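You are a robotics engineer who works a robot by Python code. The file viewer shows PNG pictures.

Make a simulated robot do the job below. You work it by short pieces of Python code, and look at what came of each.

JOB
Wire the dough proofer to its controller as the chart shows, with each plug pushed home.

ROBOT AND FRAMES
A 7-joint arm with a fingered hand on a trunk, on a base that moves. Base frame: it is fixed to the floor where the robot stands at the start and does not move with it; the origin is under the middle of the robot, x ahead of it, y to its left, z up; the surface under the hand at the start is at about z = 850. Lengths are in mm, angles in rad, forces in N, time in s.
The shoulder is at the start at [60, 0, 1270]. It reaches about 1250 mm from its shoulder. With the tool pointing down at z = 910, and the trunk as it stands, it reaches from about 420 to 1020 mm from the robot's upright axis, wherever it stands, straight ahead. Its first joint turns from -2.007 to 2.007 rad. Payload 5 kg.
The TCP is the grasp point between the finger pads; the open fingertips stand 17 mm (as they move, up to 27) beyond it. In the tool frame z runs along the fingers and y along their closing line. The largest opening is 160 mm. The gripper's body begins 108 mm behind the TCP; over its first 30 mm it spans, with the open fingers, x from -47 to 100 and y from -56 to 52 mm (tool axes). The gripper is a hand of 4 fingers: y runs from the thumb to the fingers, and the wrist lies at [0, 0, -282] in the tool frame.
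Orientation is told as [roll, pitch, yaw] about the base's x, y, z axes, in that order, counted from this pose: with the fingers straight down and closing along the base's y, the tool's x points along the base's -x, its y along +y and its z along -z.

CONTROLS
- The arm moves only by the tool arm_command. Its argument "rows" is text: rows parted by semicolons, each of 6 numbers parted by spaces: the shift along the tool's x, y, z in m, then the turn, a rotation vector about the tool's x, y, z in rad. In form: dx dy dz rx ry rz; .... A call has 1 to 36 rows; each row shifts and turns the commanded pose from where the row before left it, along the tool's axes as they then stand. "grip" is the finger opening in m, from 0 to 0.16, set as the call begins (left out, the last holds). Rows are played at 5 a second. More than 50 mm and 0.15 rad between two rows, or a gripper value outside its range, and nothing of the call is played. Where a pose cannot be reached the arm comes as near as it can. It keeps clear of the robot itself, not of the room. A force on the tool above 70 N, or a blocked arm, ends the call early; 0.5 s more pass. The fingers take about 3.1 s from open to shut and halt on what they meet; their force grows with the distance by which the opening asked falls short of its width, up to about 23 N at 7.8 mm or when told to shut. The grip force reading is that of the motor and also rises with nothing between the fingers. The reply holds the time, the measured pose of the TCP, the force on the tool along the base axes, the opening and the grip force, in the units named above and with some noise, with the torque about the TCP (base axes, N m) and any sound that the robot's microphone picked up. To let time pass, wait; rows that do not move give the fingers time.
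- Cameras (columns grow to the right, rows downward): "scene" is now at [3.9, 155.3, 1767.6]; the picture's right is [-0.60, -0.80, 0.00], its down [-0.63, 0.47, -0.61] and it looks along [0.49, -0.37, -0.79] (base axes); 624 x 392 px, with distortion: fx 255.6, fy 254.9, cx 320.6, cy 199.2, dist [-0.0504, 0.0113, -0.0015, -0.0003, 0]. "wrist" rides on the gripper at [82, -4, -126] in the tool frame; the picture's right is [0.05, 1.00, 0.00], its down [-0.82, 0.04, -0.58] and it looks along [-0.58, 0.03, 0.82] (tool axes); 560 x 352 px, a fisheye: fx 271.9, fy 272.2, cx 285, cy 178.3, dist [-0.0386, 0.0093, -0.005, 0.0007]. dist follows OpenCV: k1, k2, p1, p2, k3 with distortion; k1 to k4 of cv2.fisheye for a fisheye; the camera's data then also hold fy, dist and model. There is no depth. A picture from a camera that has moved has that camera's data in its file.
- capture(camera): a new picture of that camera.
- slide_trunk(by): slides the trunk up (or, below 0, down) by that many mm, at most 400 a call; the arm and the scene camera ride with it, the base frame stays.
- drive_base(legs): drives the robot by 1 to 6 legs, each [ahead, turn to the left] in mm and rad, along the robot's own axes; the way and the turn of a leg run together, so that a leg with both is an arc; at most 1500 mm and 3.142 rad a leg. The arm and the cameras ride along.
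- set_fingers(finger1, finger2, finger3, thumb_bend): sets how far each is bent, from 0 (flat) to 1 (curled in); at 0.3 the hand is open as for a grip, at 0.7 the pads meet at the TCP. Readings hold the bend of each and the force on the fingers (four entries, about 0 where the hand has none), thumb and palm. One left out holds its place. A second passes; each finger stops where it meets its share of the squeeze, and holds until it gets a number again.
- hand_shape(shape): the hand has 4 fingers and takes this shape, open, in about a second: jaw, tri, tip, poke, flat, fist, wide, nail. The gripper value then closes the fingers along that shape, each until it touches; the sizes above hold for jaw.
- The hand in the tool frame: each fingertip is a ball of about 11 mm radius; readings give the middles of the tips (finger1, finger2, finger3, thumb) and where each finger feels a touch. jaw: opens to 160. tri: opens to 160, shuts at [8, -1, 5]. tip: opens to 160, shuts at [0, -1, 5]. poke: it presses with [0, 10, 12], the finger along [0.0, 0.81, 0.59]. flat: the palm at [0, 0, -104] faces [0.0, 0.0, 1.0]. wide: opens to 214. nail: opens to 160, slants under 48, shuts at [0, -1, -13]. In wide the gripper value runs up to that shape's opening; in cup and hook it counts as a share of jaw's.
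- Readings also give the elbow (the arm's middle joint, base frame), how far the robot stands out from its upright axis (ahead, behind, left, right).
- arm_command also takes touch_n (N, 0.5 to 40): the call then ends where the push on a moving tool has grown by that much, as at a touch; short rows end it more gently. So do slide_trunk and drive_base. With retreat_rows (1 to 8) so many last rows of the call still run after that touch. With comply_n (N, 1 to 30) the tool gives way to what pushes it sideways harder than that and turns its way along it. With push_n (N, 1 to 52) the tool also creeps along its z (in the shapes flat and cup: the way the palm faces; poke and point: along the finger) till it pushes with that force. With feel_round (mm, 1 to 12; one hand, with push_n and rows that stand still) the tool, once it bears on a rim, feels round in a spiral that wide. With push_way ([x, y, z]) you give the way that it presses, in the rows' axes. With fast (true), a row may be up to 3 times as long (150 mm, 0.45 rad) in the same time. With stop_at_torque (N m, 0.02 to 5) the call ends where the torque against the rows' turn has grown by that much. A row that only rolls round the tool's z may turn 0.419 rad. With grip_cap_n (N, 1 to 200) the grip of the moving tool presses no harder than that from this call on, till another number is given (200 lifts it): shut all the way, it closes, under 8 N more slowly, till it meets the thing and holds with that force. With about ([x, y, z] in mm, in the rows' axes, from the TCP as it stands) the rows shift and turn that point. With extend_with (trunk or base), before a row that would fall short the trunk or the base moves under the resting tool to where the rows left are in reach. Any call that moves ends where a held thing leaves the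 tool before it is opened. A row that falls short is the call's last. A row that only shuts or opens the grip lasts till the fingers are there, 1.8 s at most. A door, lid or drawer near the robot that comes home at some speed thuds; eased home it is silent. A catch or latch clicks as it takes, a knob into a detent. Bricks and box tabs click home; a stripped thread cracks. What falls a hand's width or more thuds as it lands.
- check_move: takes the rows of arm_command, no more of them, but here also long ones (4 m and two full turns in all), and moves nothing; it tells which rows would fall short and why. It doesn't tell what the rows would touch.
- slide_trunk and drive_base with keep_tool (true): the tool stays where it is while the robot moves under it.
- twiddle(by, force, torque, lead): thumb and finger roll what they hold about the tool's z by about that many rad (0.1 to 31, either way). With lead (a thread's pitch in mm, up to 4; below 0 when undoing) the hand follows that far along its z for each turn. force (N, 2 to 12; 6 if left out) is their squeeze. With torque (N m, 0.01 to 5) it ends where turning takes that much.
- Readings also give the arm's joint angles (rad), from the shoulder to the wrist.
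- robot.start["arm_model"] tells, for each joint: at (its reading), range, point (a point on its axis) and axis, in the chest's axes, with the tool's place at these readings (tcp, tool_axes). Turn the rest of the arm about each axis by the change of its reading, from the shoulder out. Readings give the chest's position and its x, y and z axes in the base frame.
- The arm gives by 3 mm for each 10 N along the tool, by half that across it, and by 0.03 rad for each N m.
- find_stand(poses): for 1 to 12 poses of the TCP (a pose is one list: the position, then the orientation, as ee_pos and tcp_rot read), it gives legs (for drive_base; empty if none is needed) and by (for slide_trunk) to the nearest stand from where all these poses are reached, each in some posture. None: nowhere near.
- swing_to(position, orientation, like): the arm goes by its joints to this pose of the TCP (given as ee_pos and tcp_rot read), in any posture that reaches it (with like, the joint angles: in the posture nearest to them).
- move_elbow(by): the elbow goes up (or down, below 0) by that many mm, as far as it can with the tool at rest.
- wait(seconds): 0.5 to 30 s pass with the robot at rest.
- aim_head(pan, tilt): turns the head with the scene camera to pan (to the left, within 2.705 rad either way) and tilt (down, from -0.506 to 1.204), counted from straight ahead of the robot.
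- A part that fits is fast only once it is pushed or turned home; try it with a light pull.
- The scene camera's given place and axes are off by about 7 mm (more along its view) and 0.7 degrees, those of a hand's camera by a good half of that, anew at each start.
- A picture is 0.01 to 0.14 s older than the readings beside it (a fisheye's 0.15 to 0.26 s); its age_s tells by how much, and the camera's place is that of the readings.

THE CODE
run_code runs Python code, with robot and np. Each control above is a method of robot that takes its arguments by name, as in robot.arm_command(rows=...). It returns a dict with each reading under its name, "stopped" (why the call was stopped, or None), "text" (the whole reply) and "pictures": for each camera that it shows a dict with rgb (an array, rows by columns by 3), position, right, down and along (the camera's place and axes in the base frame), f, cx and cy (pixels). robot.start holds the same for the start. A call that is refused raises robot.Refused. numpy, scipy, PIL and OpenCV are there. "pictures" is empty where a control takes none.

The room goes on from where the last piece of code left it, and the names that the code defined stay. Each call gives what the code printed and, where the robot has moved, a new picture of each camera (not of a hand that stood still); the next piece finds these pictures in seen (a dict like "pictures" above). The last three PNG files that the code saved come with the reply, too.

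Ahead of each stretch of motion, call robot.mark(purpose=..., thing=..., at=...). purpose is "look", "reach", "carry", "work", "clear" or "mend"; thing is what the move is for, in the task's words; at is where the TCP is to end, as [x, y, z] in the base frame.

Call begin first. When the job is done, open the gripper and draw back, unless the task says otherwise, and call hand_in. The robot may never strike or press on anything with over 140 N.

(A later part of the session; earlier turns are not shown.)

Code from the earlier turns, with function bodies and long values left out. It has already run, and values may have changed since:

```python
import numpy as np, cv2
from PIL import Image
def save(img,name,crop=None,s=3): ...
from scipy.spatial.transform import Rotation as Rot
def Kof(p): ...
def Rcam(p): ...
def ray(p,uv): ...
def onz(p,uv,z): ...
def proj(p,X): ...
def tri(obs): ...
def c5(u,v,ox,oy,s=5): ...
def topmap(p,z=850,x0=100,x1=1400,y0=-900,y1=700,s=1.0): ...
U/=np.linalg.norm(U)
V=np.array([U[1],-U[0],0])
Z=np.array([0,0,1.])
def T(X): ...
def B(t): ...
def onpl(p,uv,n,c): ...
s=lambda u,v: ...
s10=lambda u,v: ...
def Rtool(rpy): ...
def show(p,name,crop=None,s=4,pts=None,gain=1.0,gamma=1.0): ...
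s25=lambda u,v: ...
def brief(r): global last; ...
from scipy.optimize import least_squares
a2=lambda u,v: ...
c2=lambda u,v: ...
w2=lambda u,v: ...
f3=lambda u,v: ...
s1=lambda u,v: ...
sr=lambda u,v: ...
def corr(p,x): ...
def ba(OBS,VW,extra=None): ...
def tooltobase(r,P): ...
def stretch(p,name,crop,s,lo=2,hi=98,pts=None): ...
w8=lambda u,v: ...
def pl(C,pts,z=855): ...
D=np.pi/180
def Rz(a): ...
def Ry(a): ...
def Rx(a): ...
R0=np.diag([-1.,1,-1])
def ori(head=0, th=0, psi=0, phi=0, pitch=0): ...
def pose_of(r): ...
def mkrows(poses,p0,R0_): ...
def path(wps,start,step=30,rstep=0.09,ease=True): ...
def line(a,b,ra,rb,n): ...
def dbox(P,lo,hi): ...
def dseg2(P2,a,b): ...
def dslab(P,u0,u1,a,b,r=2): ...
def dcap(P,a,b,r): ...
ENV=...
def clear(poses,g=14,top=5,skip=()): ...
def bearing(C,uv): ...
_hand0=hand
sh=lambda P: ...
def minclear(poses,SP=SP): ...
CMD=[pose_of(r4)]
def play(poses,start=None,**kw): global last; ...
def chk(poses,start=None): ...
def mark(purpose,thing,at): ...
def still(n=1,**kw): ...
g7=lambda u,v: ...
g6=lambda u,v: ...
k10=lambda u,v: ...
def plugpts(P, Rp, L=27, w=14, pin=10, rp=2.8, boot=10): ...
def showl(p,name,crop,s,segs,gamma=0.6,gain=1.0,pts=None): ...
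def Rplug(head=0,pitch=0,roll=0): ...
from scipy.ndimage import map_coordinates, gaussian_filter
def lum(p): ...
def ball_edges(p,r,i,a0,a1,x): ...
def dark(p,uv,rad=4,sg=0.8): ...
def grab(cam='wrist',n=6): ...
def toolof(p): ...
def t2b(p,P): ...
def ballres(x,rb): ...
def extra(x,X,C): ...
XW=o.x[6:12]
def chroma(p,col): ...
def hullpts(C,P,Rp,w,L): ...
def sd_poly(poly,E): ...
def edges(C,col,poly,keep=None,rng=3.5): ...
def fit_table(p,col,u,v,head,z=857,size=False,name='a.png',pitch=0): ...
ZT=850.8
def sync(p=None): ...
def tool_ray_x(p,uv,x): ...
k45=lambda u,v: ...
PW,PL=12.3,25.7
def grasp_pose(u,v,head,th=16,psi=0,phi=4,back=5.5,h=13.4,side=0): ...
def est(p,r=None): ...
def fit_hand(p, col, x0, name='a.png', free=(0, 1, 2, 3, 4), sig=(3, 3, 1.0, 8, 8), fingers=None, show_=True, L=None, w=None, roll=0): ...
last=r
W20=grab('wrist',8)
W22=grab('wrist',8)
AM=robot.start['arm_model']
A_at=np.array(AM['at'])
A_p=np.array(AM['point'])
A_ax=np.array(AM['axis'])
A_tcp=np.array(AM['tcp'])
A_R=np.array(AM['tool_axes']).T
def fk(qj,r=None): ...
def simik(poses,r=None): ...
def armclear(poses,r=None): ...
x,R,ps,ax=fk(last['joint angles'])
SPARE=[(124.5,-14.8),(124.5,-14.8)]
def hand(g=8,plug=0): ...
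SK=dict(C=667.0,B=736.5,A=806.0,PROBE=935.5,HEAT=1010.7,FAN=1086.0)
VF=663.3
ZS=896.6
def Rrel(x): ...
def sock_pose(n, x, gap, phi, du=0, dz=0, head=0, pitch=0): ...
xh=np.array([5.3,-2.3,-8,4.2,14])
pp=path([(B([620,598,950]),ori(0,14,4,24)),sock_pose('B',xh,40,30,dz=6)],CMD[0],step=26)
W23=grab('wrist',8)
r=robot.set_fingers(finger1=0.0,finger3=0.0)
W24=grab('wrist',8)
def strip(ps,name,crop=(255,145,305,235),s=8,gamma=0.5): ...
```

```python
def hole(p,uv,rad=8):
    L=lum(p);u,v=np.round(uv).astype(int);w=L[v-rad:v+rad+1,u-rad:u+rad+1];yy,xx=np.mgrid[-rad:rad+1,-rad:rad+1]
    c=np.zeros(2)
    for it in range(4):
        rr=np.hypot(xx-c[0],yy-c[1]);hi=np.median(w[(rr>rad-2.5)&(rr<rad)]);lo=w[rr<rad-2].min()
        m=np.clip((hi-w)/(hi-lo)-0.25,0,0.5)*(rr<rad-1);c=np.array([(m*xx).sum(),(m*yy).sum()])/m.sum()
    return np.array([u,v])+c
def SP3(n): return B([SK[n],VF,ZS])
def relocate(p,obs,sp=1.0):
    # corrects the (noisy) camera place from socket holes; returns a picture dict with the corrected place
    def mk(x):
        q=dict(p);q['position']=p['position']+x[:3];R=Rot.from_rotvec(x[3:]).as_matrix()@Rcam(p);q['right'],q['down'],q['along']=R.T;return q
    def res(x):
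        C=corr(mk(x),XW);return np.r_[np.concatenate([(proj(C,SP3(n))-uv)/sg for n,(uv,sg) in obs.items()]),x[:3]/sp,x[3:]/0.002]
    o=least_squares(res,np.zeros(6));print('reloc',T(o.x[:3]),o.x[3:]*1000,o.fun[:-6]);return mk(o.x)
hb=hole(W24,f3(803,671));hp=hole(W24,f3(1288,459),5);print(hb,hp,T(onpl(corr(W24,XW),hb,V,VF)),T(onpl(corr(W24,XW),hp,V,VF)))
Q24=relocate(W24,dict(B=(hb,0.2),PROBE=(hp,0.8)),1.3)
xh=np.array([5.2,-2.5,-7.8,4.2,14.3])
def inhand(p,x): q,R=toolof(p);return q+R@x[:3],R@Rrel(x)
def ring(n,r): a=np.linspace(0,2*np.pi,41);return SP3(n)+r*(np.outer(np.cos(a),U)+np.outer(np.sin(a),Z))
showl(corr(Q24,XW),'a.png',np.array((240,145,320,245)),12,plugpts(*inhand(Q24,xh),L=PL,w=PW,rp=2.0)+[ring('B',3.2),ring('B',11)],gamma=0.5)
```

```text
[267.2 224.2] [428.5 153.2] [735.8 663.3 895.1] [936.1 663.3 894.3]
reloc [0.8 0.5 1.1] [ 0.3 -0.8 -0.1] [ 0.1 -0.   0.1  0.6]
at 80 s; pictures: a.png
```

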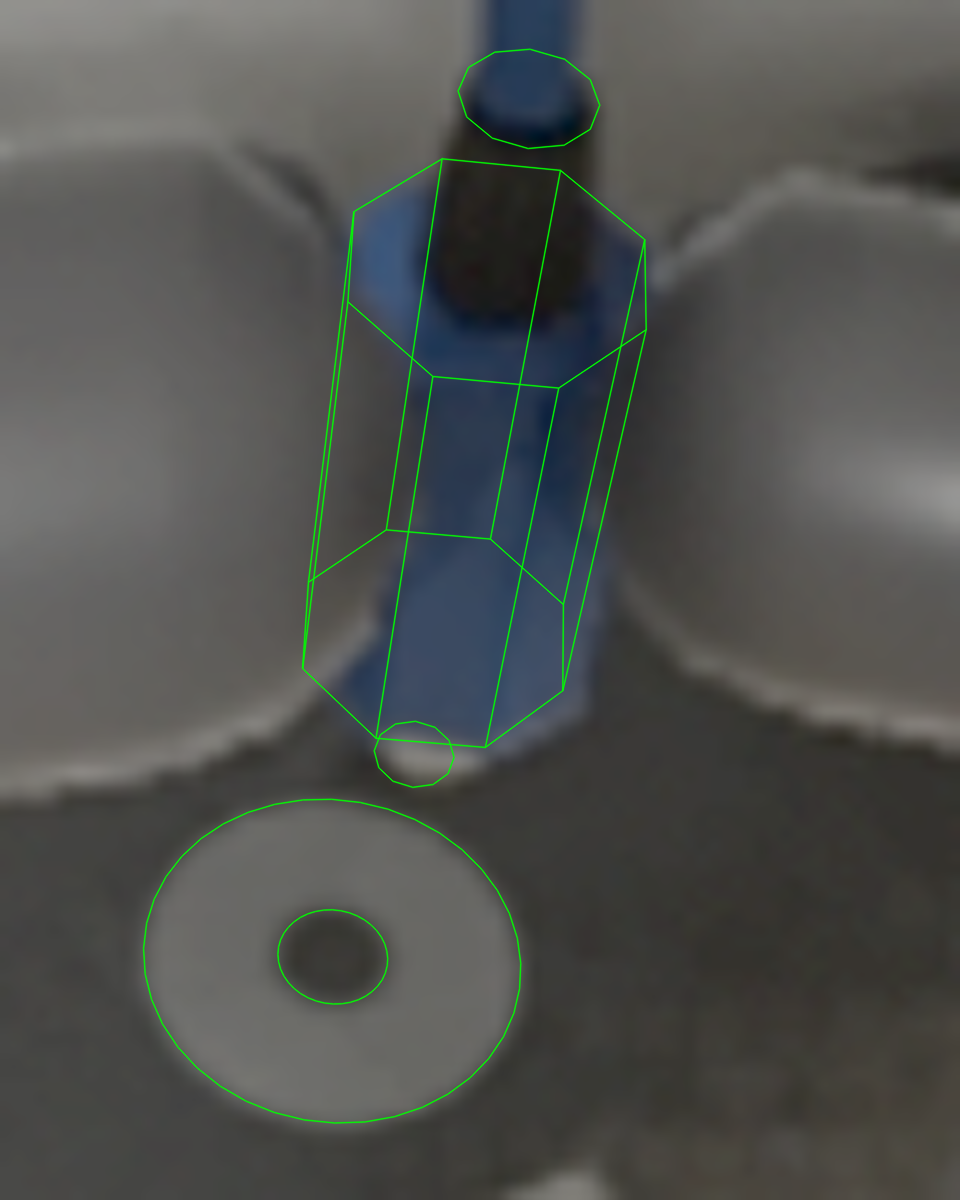

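```python
xh=np.array([5.4,-2.2,-7.6,3.1,14.0])
CMD[0]=toolof(Q24)
tp_=sock_pose('B',xh,13.5,30)
print(T(tp_[0]-CMD[0][0]))
mark('work','blue plug into socket B',T(sock_pose('B',xh,0,30)[0]))
r=play(path([(sock_pose('B',xh,24,30,dz=1)),tp_],CMD[0],step=6),touch_n=3)
print(r['fingertips'])
W25=grab('wrist',8)
showl(corr(W25,XW),'a.png',np.array((240,145,320,245)),12,plugpts(*inhand(W25,xh),L=PL,w=PW,rp=2.0)+[ring('B',3.2),ring('B',11)],gamma=0.5)
show(W25,'b.png',(240,145,320,245),12,gamma=0.5)
```

```text
[ 0.6 25.7 -5.7]
t 81.7 stop None | T [742.4 629.2 891.4] err [ 0.6 -1.8 -1.2] [ 0.4  0.1 -0.1] | F [ 0.3 -0.2  1.2] M [-16.9  10.7   0. ] gap 121.0 gf 4.9 [0.0, 5.0, 0.1, 0.0, 5.5, 0.0] {'touch': [None, [1.2, 4.7, -8.0], None, [0.0, -6.4, -9.1]]}
[[30.2, 116.2, -7.9], [0.1, 12.6, -11.8], [-29.5, 119.2, -10.4], [-0.1, -17.2, -14.4]]
at 82 s; pictures: scene, wrist, a.png, b.png
```

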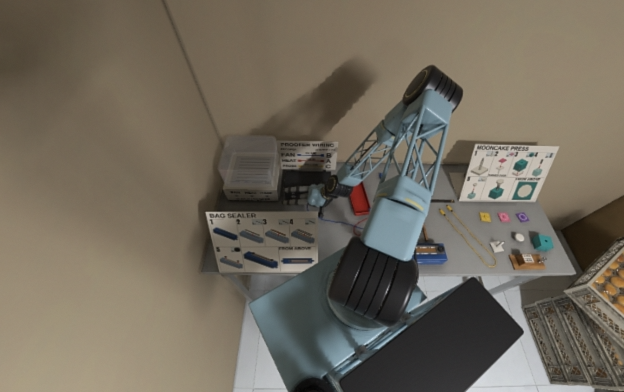

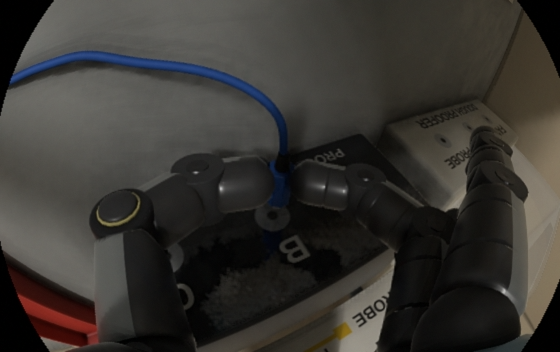

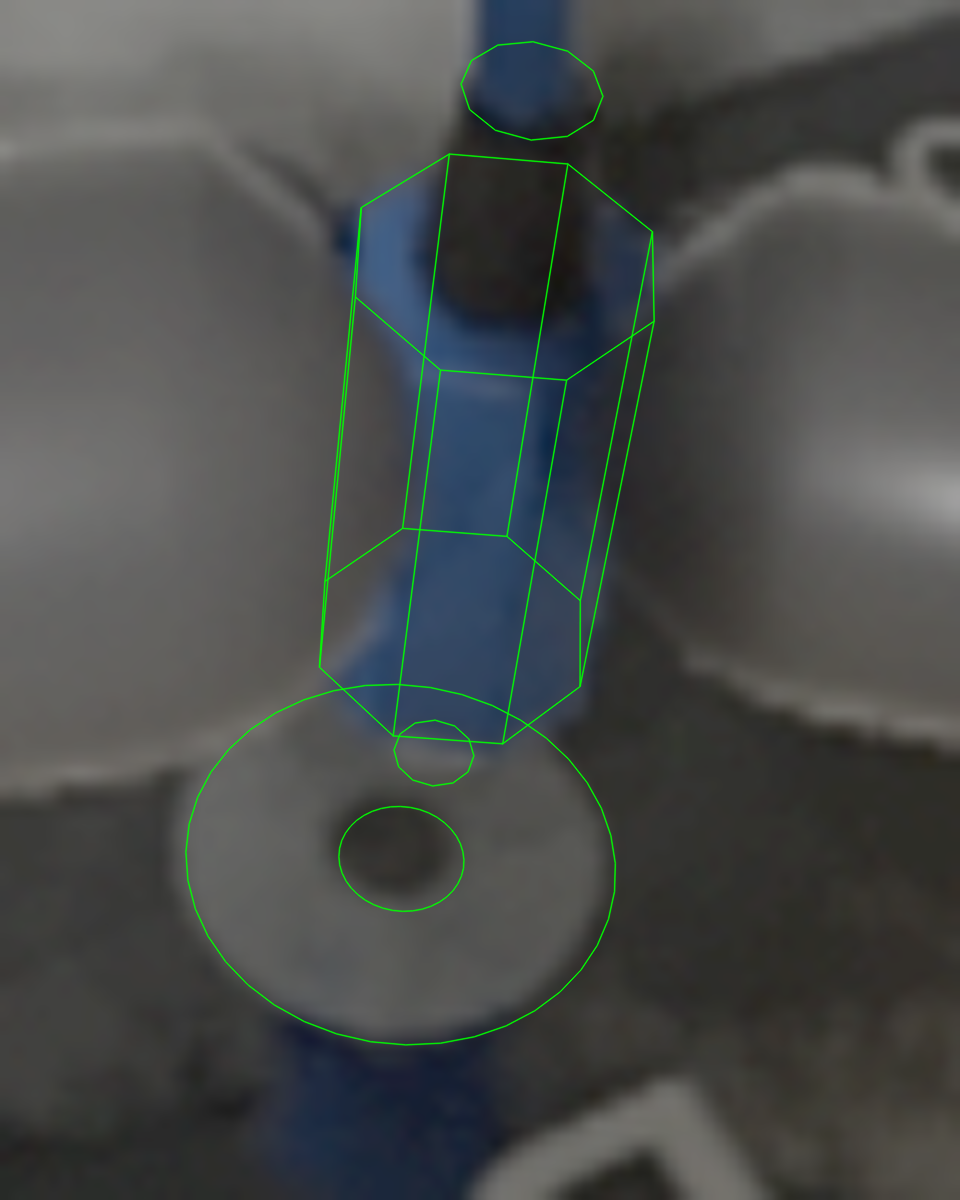

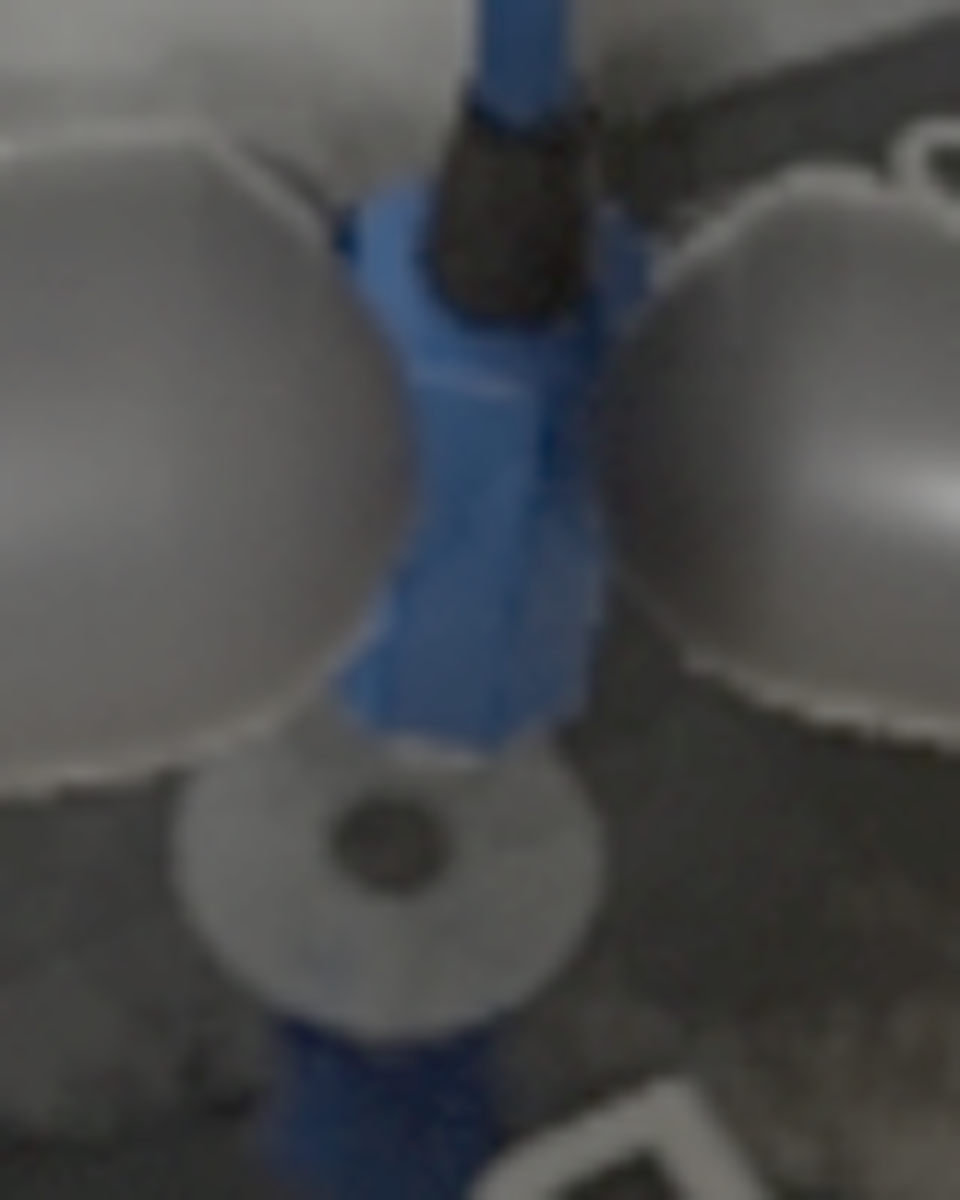

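```python
def offset(p,x,n,uv):
    C=corr(p,XW);P_,Rp=inhand(p,x);tip=T(P_+(PL+10)*Rp[:,0]);h=T(onpl(C,uv,V,VF));ax=T(Rp[:,0])
    print('tip',tip,'hole',h,'hole-tip',h-tip,'axis head %.1f pitch %.1f'%(ax[0]/D,ax[2]/D));return h-tip
hb=hole(W25,c5(393,845,240,145,12));print(hb,W25['age_s'])
d=offset(W25,xh,'B',hb);print(T(toolof(W25)[0]-tp_[0]))
r=robot.wait(seconds=0.5);brief(r)
W26=grab('wrist',8);hb=hole(W26,hb);print(hb);d=offset(W26,xh,'B',hb);print(T(toolof(W26)[0]-tp_[0]))
```

```text
[272.3 214.8] 0.203
tip [738.6 657.  895.1] hole [736.6 663.3 895.6] hole-tip [-2.   6.3  0.5] axis head 0.0 pitch -0.4
[ 2.1 -2.8 -1.2]
t 82.2 stop None | T [742.3 629.2 891.3] rpy [0.541, -0.23, -0.643] | F(T) [ 0.   0.8 -0.6] M [0.04, -0.01, -0.03] gap 121.0 gf 5.6
[272.8 213.7]
tip [738.5 657.  895.1] hole [737.2 663.3 894.9] hole-tip [-1.4  6.3 -0.1] axis head -0.0 pitch -0.4
[ 2.  -2.8 -1.3]
at 82 s; pictures: scene, wrist
```

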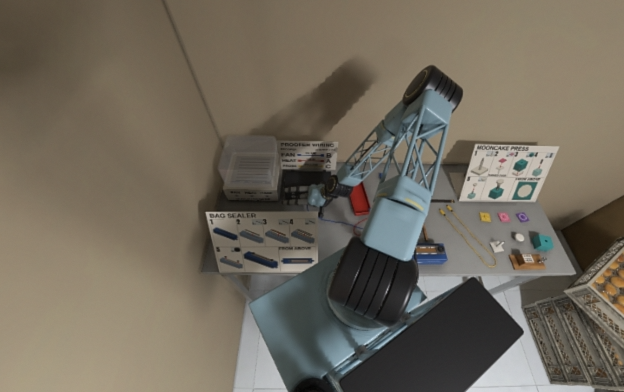

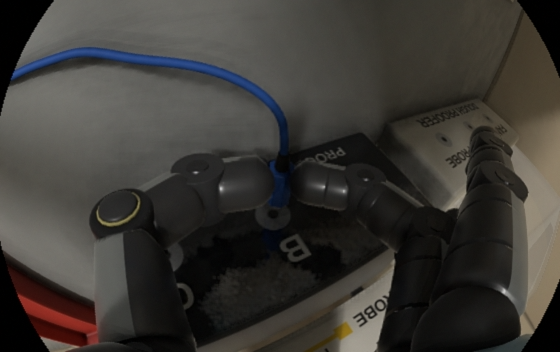

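```python
def delta(ds,step=1.2,hold=0,**kw):
    q,R=CMD[0];wps=[(q+B(d_),R) for d_ in ds];pp=path(wps,CMD[0],step=step,ease=False);return play(pp+[pp[-1]]*hold,**kw)
e0=T(last['ee_pos'])
r=delta([[-1.4,1.5,0.3],[-1.4,17,0.3]],touch_n=3)
print(T(r['ee_pos'])-e0,r['text'])
W27=grab('wrist',8);show(W27,'b.png',(240,145,320,245),12,gamma=0.5)
```

```text
t 85.0 stop stopped in row 11: the force on the tool changed by as much as was asked; the commanded pose now lies on the row's line, as far along as the tool got | T [740.1 638.3 890.4] err [-0.2 -9.7 -2.5] [ 0.4  0.1 -0.1] | F [-0.2 -0.5 -0.6] M [ 16.9 -10.7  20. ] gap 121.0 gf 6.0 [0.0, 5.4, 0.0, 0.0, 5.4, 0.0] {'touch': [None, [-1.2, 5.2, -2.0], None, [1.2, -7.9, -2.5]]}
[-2.1  9.2 -0.9] time: 85.0
ee_pos: [935.1, 284.4, 890.4]
tcp_rot: [0.541, -0.23, -0.643]
ft_force: [-0.5, 0.1, -0.6]
ft_torque: [0.0, 0.02, 0.02]
finger_gap: 121.0
finger_force: 6.0
shape: fingers
bend: [0.09, 0.73, 0.07, 0.59]
finger forces: [0.0, 5.4, 0.0, 0.0, 5.4, 0.0]
fingertips: [[30.2, 116.2, -7.9], [0.1, 12.6, -11.8], [-29.5, 119.2, -10.4], [-0.1, -17.2, -14.4]]
touch: [-, [-1.2, 5.2, -2.0], -, [1.2, -7.9, -2.5]]
joint angles: [1.002, 1.312, 0.473, 2.07, -0.408, -0.309, -1.487]
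elbow: [682.6, 29.2, 1539.9]
joints allow a turn about the tool's z of: [3.84, -3.316]
trunk travel left (down, up): [-805.0, 185.0]
robot x, y, heading: [340.0, 433.6, 0.004]
stands out: [677.0, 310.0, 350.0, 501.0]
chest position: [342.3, 435.2, 1449.0]
chest axes: [[1.0, -0.0012, 0.0], [0.0012, 1.0, 0.0002], [0.0, -0.0002, 1.0]]
head pan, tilt: [-0.552, 1.0]
stopped in row 11: the force on the tool changed by as much as was asked; the commanded pose now lies on the row's line, as far along as the tool got
at 85 s; pictures: scene, wrist, b.png
```

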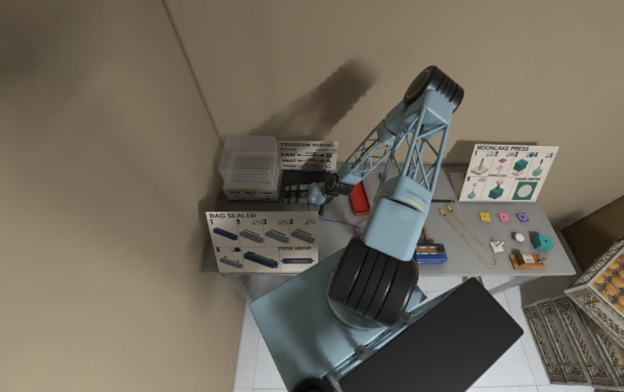

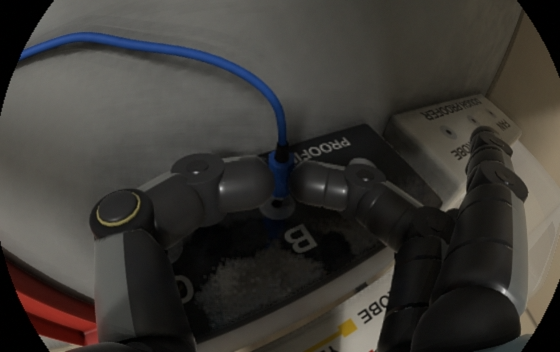

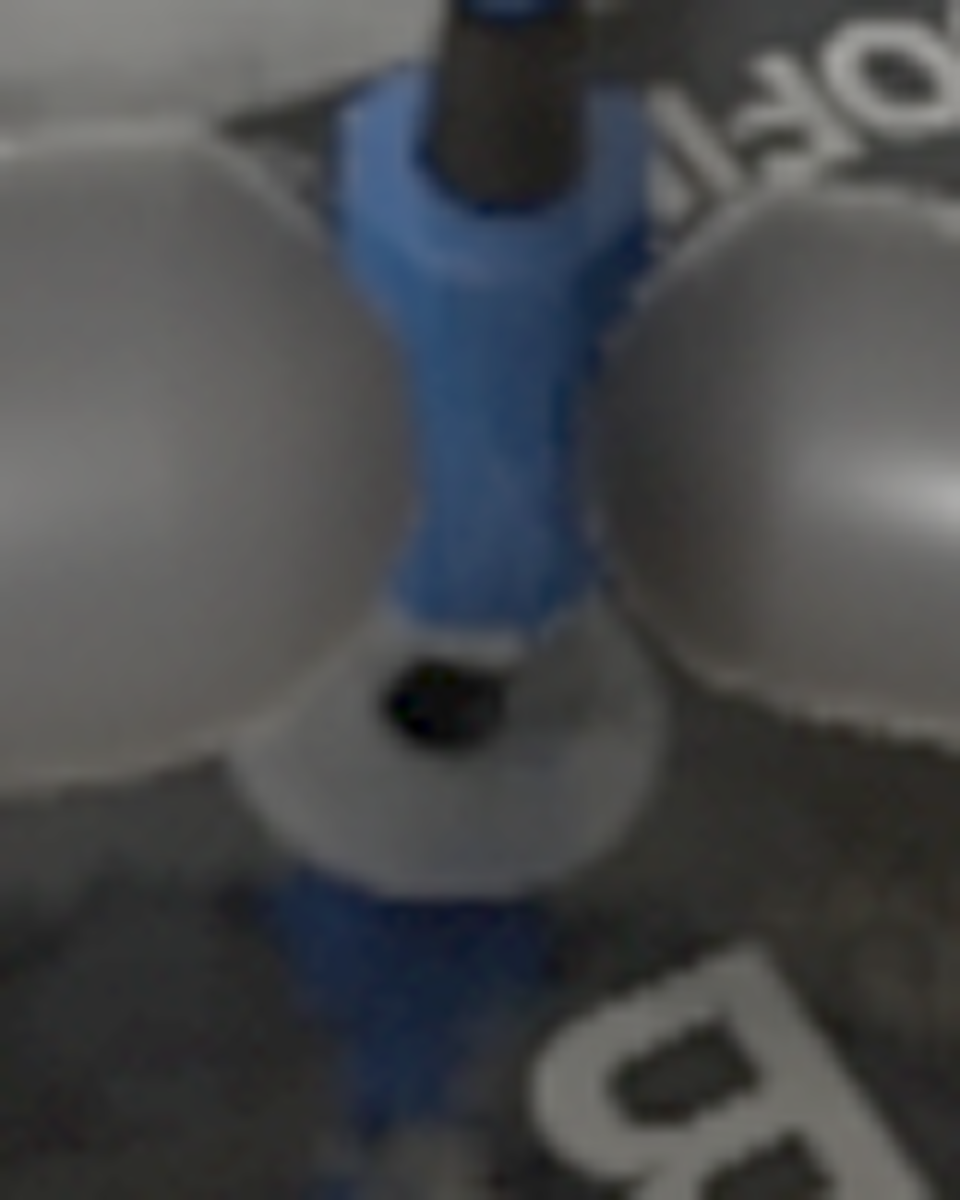

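```python
r=robot.wait(seconds=0.5);brief(r);print(r['touch'],r['finger forces'])
W28=grab('wrist',8);hb=hole(W28,c5(445,700,240,145,12));
k12=lambda u,v:c5(u,v,240,145,12)
def lm_pts(x):
    Rp=Rrel(x);return x[:3]+np.array([[0,0,3.6],[0.4,0,PW/2-0.3],[PL,0,PW/2],[PL+9.3,0,1.6],[-10,0,2.4]])@Rp.T
def fit_lm(p,uvs,x0,sig=(3,3,1,8,8),tip_on_face=None):
    C=corr(p,XW);x0=np.array(x0,float);idx=[i for i,u_ in enumerate(uvs) if u_ is not None];ob=np.array([uvs[i] for i in idx])
    def res(x):
        r_=np.r_[((proj(C,t2b(p,lm_pts(x)[idx]))-ob)/0.5).ravel(),(x-x0)/np.array(sig)]
        if tip_on_face: P_,Rp=inhand(p,x);r_=np.r_[r_,(T(P_+(PL+10)*Rp[:,0])[1]-VF)/tip_on_face]
        return r_
    o=least_squares(res,x0);print('lm',np.round(o.x,2).tolist(),'+-',np.sqrt(np.diag(np.linalg.inv(o.jac.T@o.jac))),'res',o.fun[:2*len(idx)]*0.5);return o.x
xa=fit_lm(W26,[k12(503,330),k12(480,385),k12(450,745),k12(432,785),k12(525,125)],xh)
xb_=fit_lm(W28,[k12(503,213),k12(497,278),k12(472,632),k12(470,665),k12(518,18)],[8,-1.5,-3,0,14],sig=(5,3,4,8,8),tip_on_face=1.2)
offset(W28,xb_,'B',hb)
showl(corr(W28,XW),'a.png',np.array((240,125,320,225)),12,plugpts(*inhand(W28,xb_),L=PL,w=PW,rp=2.0)+[ring('B',3.2),ring('B',11)],gamma=0.5)
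show(W28,'b.png',(240,125,320,225),12,gamma=0.5)
```

```text
t 85.5 stop None | T [740.3 638.2 890.3] rpy [0.541, -0.23, -0.643] | F(T) [ 0.6 -0.   0.3] M [0.0, 0.02, -0.01] gap 121.0 gf 5.0
[None, [-0.9, 4.6, -1.7], None, [1.5, -8.5, -1.7]] [0.0, 5.3, 0.0, 0.0, 5.3, 0.0]
lm [5.39, -2.52, -7.82, 2.54, 13.06] +- [0.7 0.1 1.  0.4 0.6] res [-0.6 -0.   1.2 -0.7 -0.4  0.3  0.1 -0.1 -0.4  0.5]
lm [9.93, -2.51, -6.34, 0.2, 16.23] +- [0.8 0.1 1.3 0.4 0.7] res [-0.1  0.5  0.3 -0.9  0.1  0.1 -0.2 -0.  -0.2  0.3]
tip [737.8 663.3 891.4] hole [735.3 663.3 894.5] hole-tip [-2.4 -0.   3.1] axis head 3.5 pitch -0.9
at 85 s; pictures: scene, wrist, a.png, b.png
```

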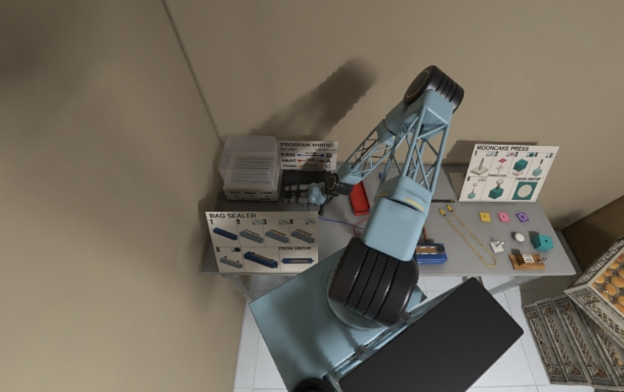

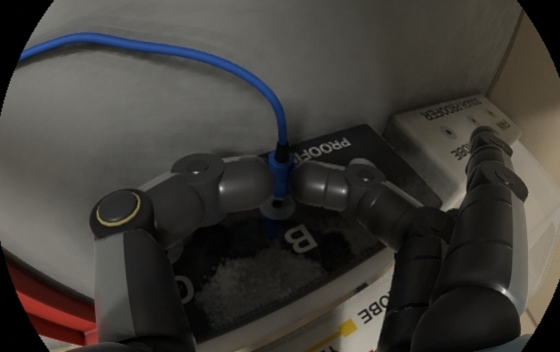

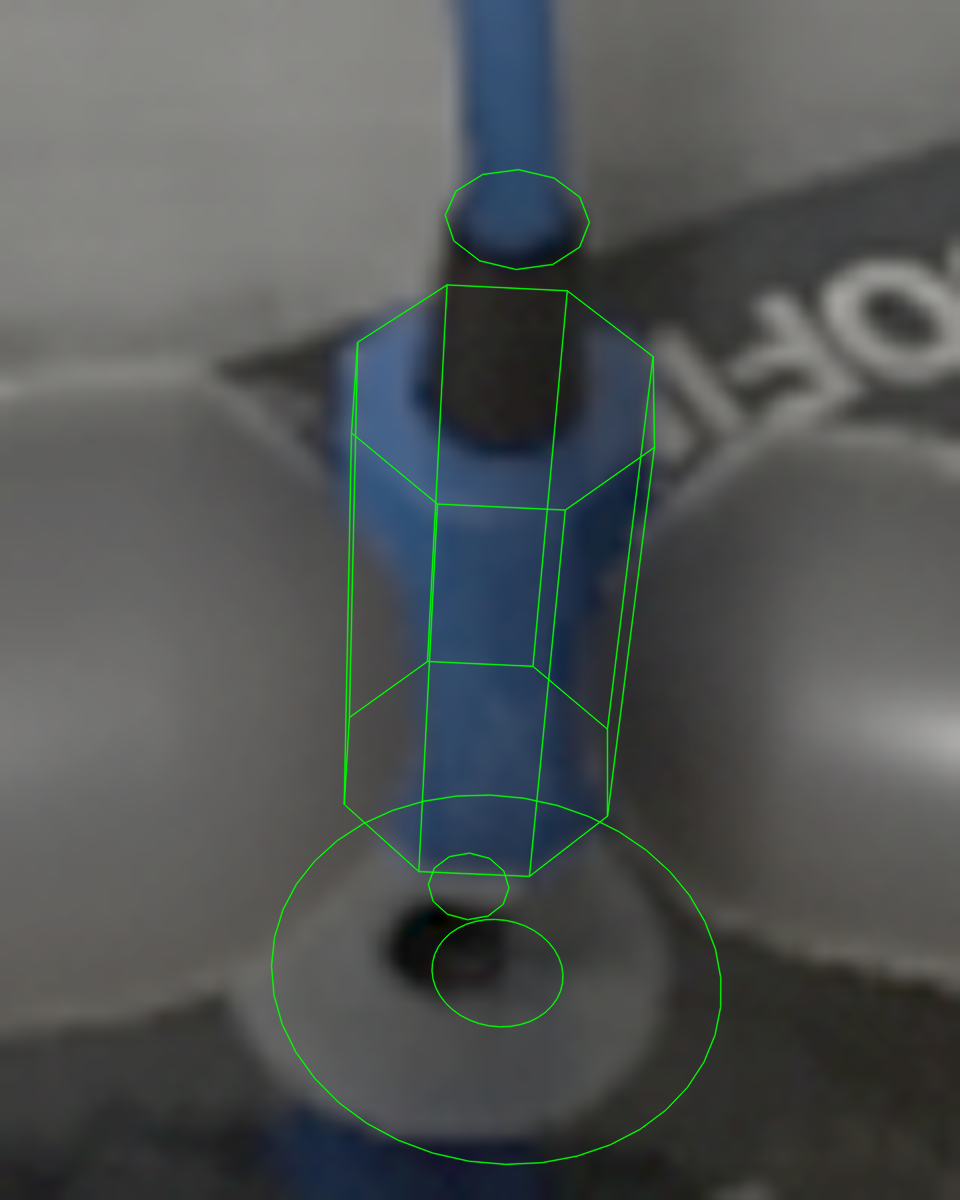

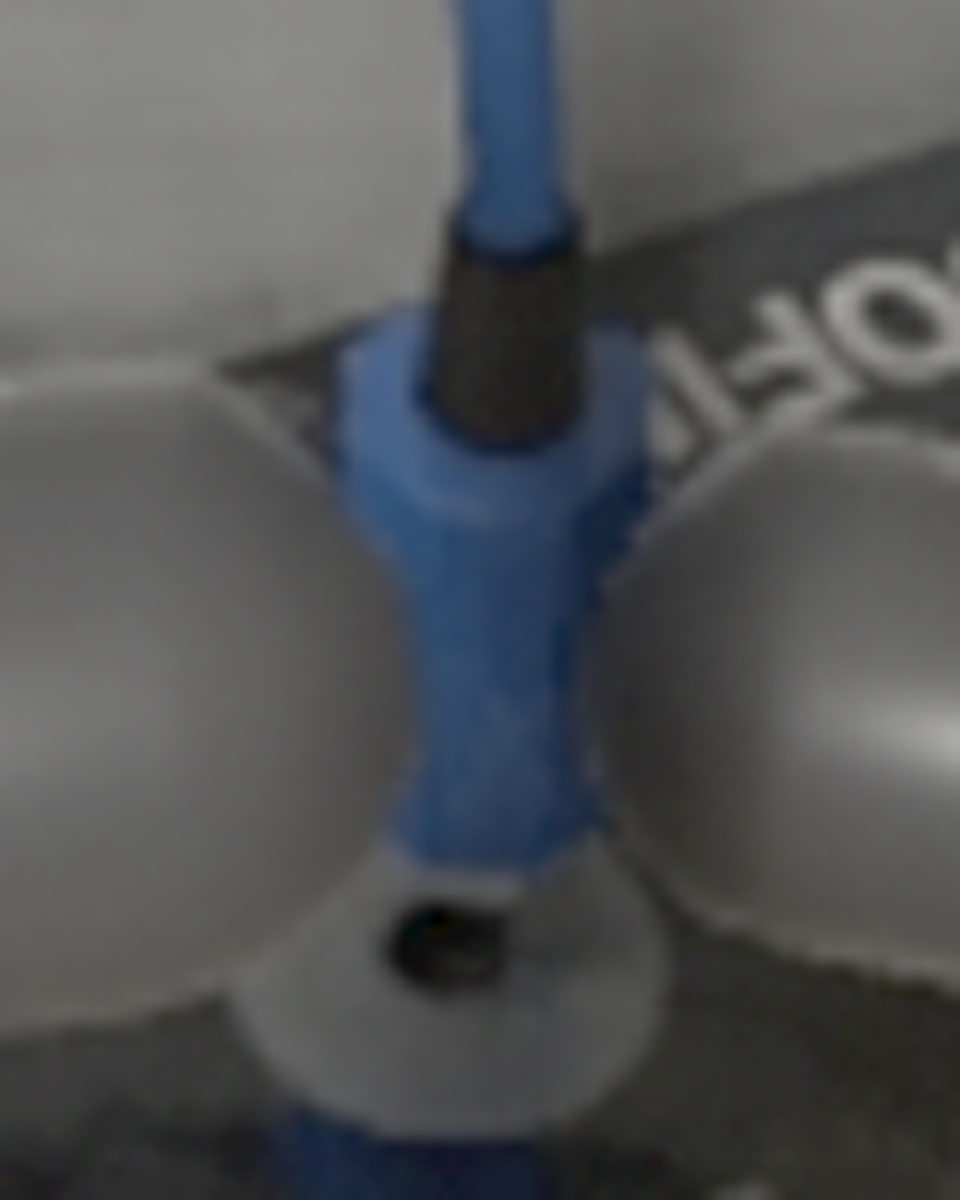

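```python
def ring_edges(p,n,C,r=11.0,sign=-1,rng=3.0,minc=6,mask=None):
    L=lum(p);c=proj(C,SP3(n));E=[]
    for a in np.arange(0,360,8)*D:
        e=np.cos(a)*U+np.sin(a)*Z;m=proj(C,SP3(n)+r*e);nn=proj(C,SP3(n)+(r+.5)*e)-m;nn/=np.linalg.norm(nn)
        if mask is not None and not mask(m): continue
        ts=np.arange(-rng,rng+.01,.1);v=map_coordinates(L,[m[1]+ts*nn[1],m[0]+ts*nn[0]],order=3);g=sign*np.gradient(gaussian_filter(v,3));k=np.argmax(g)
        if 3<k<len(ts)-4 and sign*(v[-5:].mean()-v[:5].mean())>minc: E.append(m+ts[k]*nn)
    return np.array(E)
def relocate(p,obs,n=None,sp=1.5,mask=None,minc=6,verbose=True):
    def mk(x):
        q=dict(p);q['position']=p['position']+x[:3];R=Rot.from_rotvec(x[3:]).as_matrix()@Rcam(p);q['right'],q['down'],q['along']=R.T;return q
    E=[None]
    def res(x):
        C=corr(mk(x),XW);r_=[np.concatenate([(proj(C,SP3(k))-uv)/sg for k,(uv,sg) in obs.items()]),x[:3]/sp,x[3:]/0.002]
        if E[0] is not None and len(E[0])>5:
            d=ray(C,E[0]);P=C['position']+d*((VF-C['position']@V)/(d@V))[:,None];r_.append((np.linalg.norm(P-SP3(n),axis=1)-RR)/0.25)
        return np.concatenate(r_)
    o=least_squares(res,np.zeros(6),loss='soft_l1')
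    if n:
        for it in range(2):
            E[0]=ring_edges(p,n,corr(mk(o.x),XW),mask=mask,minc=minc);o=least_squares(res,o.x,loss='soft_l1')
    m=2*len(obs)
    if verbose: print('reloc',T(o.x[:3]),o.x[3:]*1000,'res',o.fun[:m],'ring n',0 if E[0] is None else len(E[0]),'mean %.2f rms %.2f'%((0.25*o.fun[m+6:].mean(),0.25*o.fun[m+6:].std()) if len(o.fun)>m+6 else (0,0)))
    return mk(o.x)
RR=11.0
def holes(p,names,guess=None,shift=(0,0)):
    C=corr(p,XW);return {n:dark(p,proj(C,SP3(n))+shift,4) for n in names}
ees={24:[739.5,604.8,898.1],26:[742.3,629.2,891.3],28:[740.3,638.2,890.3]};QQ={}
for k,p,uv,nm,ymin in [(24,W24,(267.2,224.2),['PROBE'],212),(26,W26,(272.8,213.7),['PROBE','HEAT'],211),(28,W28,(277,203.3),['PROBE','HEAT'],205)]:
    ob={n:(v,0.5) for n,v in holes(p,nm).items()};ob['B']=(hole(p,uv),0.3 if k<28 else 1.5)
    QQ[k]=relocate(p,ob,'B',mask=lambda m:m[1]>ymin)
    print(k,'tool',T(toolof(QQ[k])[0]),'minus ee',T(toolof(QQ[k])[0])-ees[k],'raw',T(toolof(p)[0]))
offset(QQ[26],xa,'B',proj(corr(QQ[26],XW),SP3('B')))
xb_=fit_lm(QQ[28],[k12(503,213),k12(497,278),k12(472,632),k12(470,665),k12(518,18)],[8,-1.5,-3,0,14],sig=(5,3,4,8,8),tip_on_face=0.7)
offset(QQ[28],xb_,'B',proj(corr(QQ[28],XW),SP3('B')))
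showl(corr(QQ[28],XW),'a.png',np.array((240,125,320,225)),12,plugpts(*inhand(QQ[28],xb_),L=PL,w=PW,rp=2.0)+[ring('B',3.2),ring('B',11)],gamma=0.5)
```

```text
reloc [ 0.7 -0.7  1.6] [ 0.3 -0.4 -0.8] res [-0.8  1.8 -0.   1. ] ring n 41 mean -0.05 rms 0.11
24 tool [740.9 604.2 898.7] minus ee [ 1.4 -0.6  0.6] raw [740.2 604.9 897.1]
reloc [0.2 0.7 1.1] [-1.8  0.3 -0.5] res [  0.    2.6  -9.7 -11.1  -1.2   1.1] ring n 26 mean -0.05 rms 0.14
26 tool [743.7 629.  892.4] minus ee [ 1.4 -0.2  1.1] raw [743.8 628.2 891.3]
reloc [ 1.4 -0.4  2.2] [ 2.3 -1.9 -1. ] res [-0.1  0.7  0.5  0.8 -0.5  0.1] ring n 21 mean -0.02 rms 0.13
28 tool [741.7 638.5 892.6] minus ee [1.4 0.3 2.3] raw [740.1 638.7 890.2]
tip [738.1 657.7 896.9] hole [736.5 663.3 896.6] hole-tip [-1.6  5.6 -0.3] axis head -0.0 pitch 0.7
lm [9.77, -2.5, -6.09, 0.21, 16.13] +- [0.5 0.1 0.8 0.4 0.6] res [-0.1  0.5  0.3 -0.9  0.1  0.1 -0.2 -0.  -0.2  0.3]
tip [739.4 663.3 893.7] hole [736.5 663.3 896.6] hole-tip [-2.9  0.   2.9] axis head 3.4 pitch -0.8
at 85 s; pictures: a.png
```

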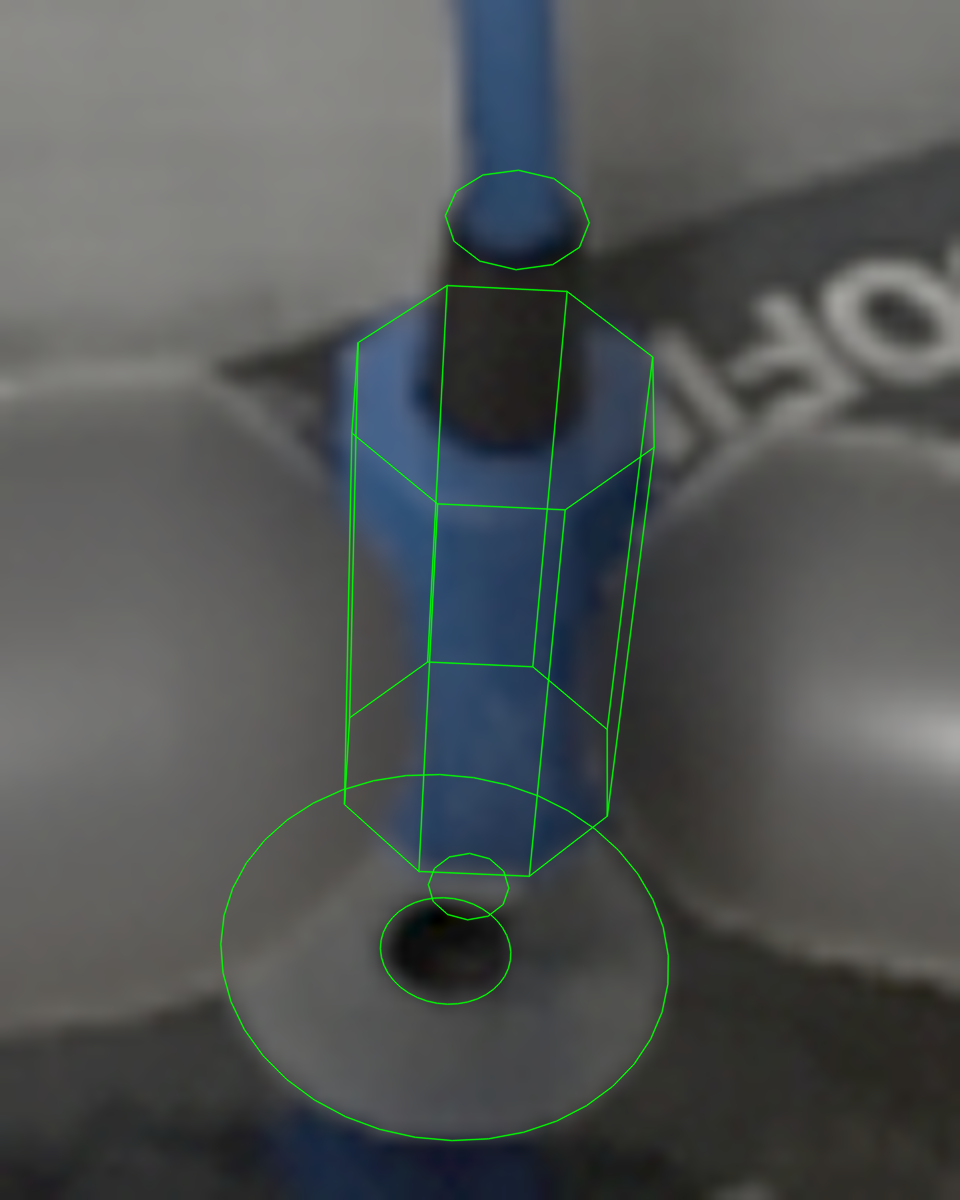

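```python
xh=xb_.copy()
def plug_now(p,x):
    P_,Rp=inhand(p,x);return P_+(PL+10)*Rp[:,0],Rp
def aim(p,x,n,gap,head=0,pitch=0,du=0,dz=0):
    # tool pose with the pin's tip `gap` mm before the face, turning the hand as little as possible
    q,R=toolof(p);tip,Rp=plug_now(p,x);a=Rp[:,0];b=Rplug(head,pitch)[:,0];w=np.cross(a,b);dR=Rot.from_rotvec(w).as_matrix()
    return B([SK[n]+du,VF-gap,ZS+dz])+dR@(q-tip),dR@R
mark('mend','blue plug: pin onto the hole of socket B',T(aim(QQ[28],xh,'B',0)[0]))
CMD[0]=toolof(QQ[28]);q,R=CMD[0]
tg=aim(QQ[28],xh,'B',1.5);print(T(tg[0]-q),clear([tg,aim(QQ[28],xh,'B',-10)],g=6))
r=play([(q+B([0,-2,0]),R)]+path([tg],(q+B([0,-2,0]),R),step=2,rstep=0.02,ease=False)+[tg]*2)
def look(n,others=('PROBE','HEAT'),ymin=203,x=None,N=8,crop=(240,135,320,235),gamma=0.5,minc=6,shift=None):
    p=grab('wrist',N);C=corr(p,XW)
    ob={k:(v,0.5) for k,v in holes(p,others).items()}
    if not ob: ob={n:(proj(C,SP3(n)),10.)}
    Q=relocate(p,ob,n,mask=lambda m:m[1]>ymin,minc=minc);x=xh if x is None else x
    tip,Rp=plug_now(Q,x);ax=T(Rp[:,0]);print('hole-tip',T(SP3(n)-tip),'axis head %.1f pitch %.1f'%(ax[0]/D,ax[2]/D),'tool',T(toolof(Q)[0]))
    showl(corr(Q,XW),'a.png',np.array(crop),10,plugpts(*inhand(Q,x),L=PL,w=PW,rp=2.0)+[ring(n,3.2),ring(n,11)],gamma=gamma)
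    show(p,'b.png',crop,10,gamma=gamma)
    Image.fromarray(np.hstack([np.array(Image.open(f)) for f in ('a.png','b.png')])).save('a.png');import os;os.remove('b.png')
    return Q
Q29=look('B',ymin=200)
```

```text
[-1.4 -1.3  2.6] ['th/ctrl 6@1', 'f2/ctrl 7@1', 'f3/ctrl 15@1', 'palm/ctrl 20@1', 'th/table 26@0']
t 86.9 stop None | T [738.2 637.8 894.3] err [-2.   0.6 -0.9] [-0.3  0.1  0.4] | F [-0.4  0.5 -0.5] M [41.4  9.3 10. ] gap 121.0 gf 5.6 [0.1, 5.3, 0.1, 0.1, 5.4, 0.1] {'touch': [None, [-1.3, 4.3, -1.8], None, [1.3, -8.3, -2.6]]}
reloc [ 1.  -0.2 -0.7] [ 1.4 -0.7 -0.9] res [-0.1  0.4  0.3  0.6] ring n 18 mean -0.01 rms 0.14
hole-tip [ 0.1  1.4 -0.4] axis head 0.2 pitch 0.4 tool [740.1 637.2 895.4]
at 87 s; pictures: scene, wrist, a.png
```

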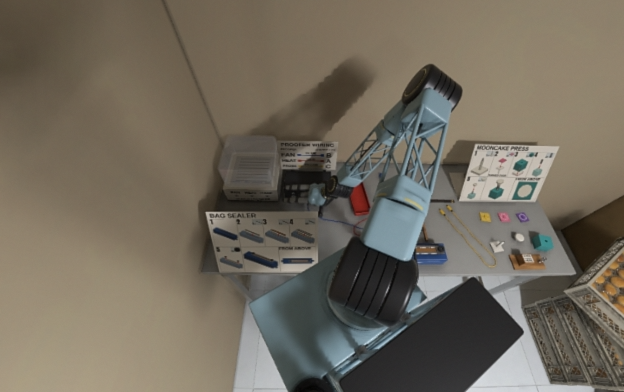

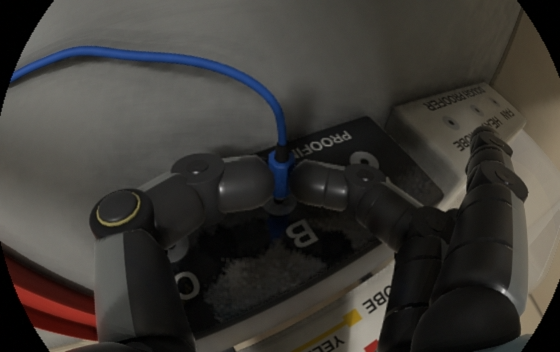

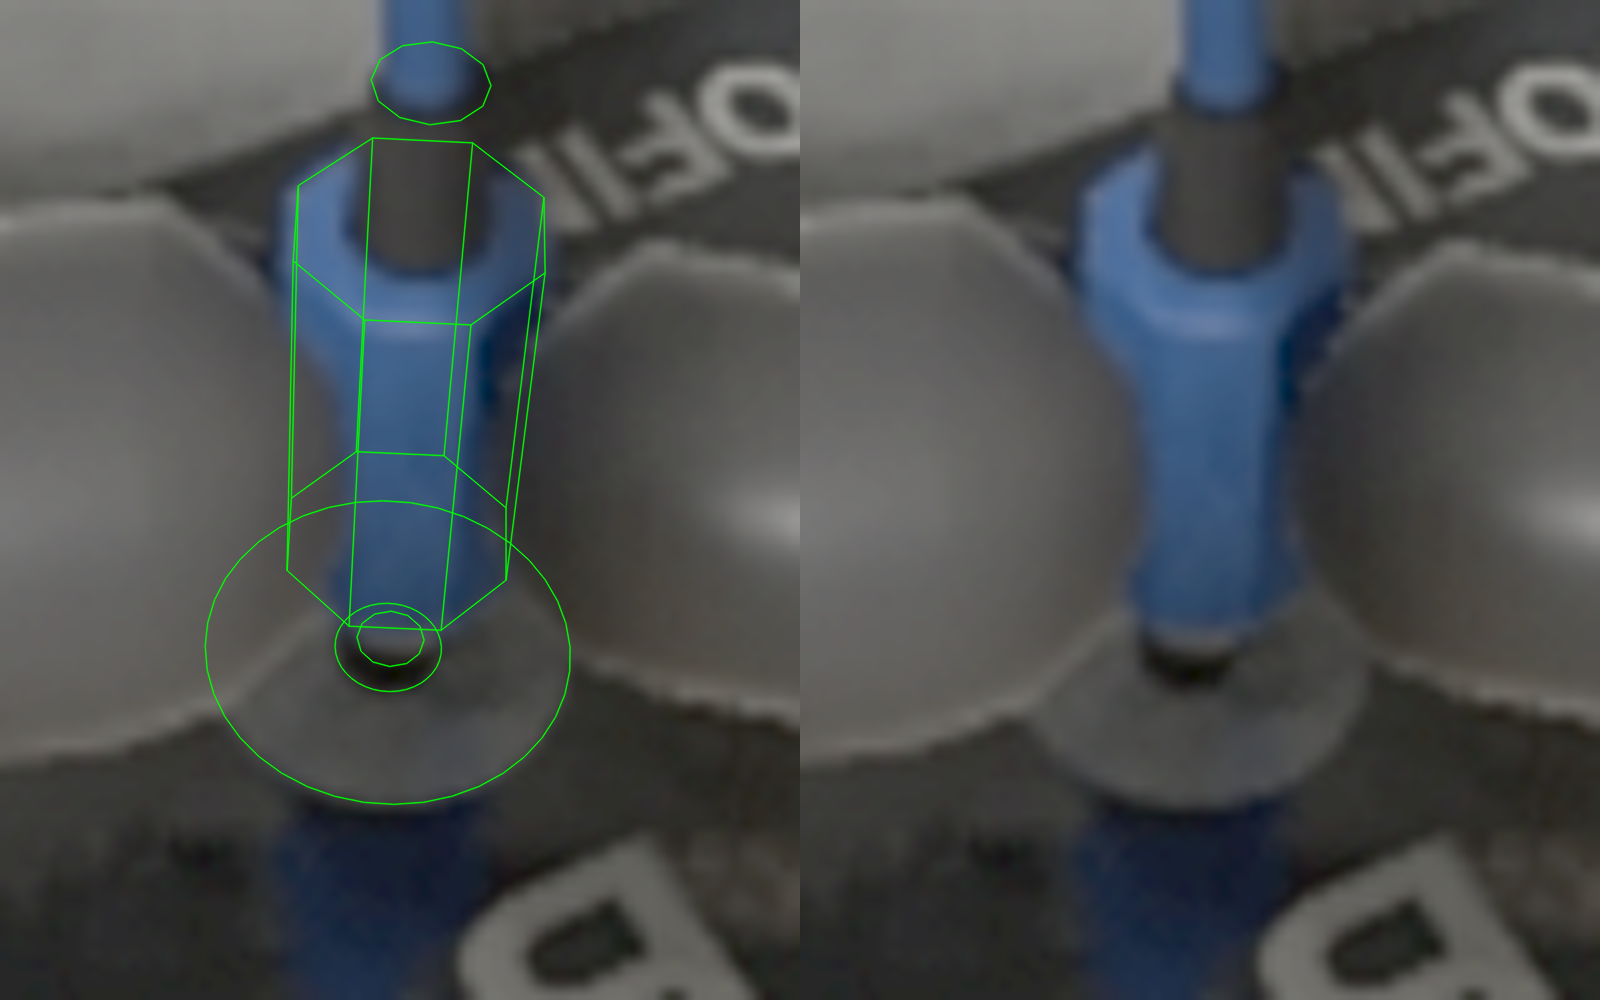

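```python
mark('work','blue plug into socket B',T(aim(Q29,xh,'B',-10)[0]))
r=delta([[0,5.5,0]],step=0.7,hold=2,touch_n=2)
Q30=look('B',ymin=200)
```

```text
t 89.2 stop stopped in row 9: the force on the tool changed by as much as was asked; the commanded pose now lies on the row's line, as far along as the tool got | T [737.9 641.8 895.2] err [-2.3 -0.9  0. ] [-0.4  0.1  0.4] | F [0.4 0.2 0.8] M [ -4.5 -44.5  10. ] gap 121.0 gf 4.9 [0.1, 5.1, 0.0, 0.1, 4.9, 0.1] {'touch': [None, [0.6, 5.0, -1.0], None, [2.2, -8.9, -1.5]]}
reloc [0.5 1.5 1.3] [ 1.5 -1.6 -1.2] res [-0.1  0.4  0.4  0.8] ring n 11 mean 0.02 rms 0.14
hole-tip [ 0.1 -3.6 -0.4] axis head 0.3 pitch 0.4 tool [740.  642.3 895.4]
at 89 s; pictures: scene, wrist, a.png
```

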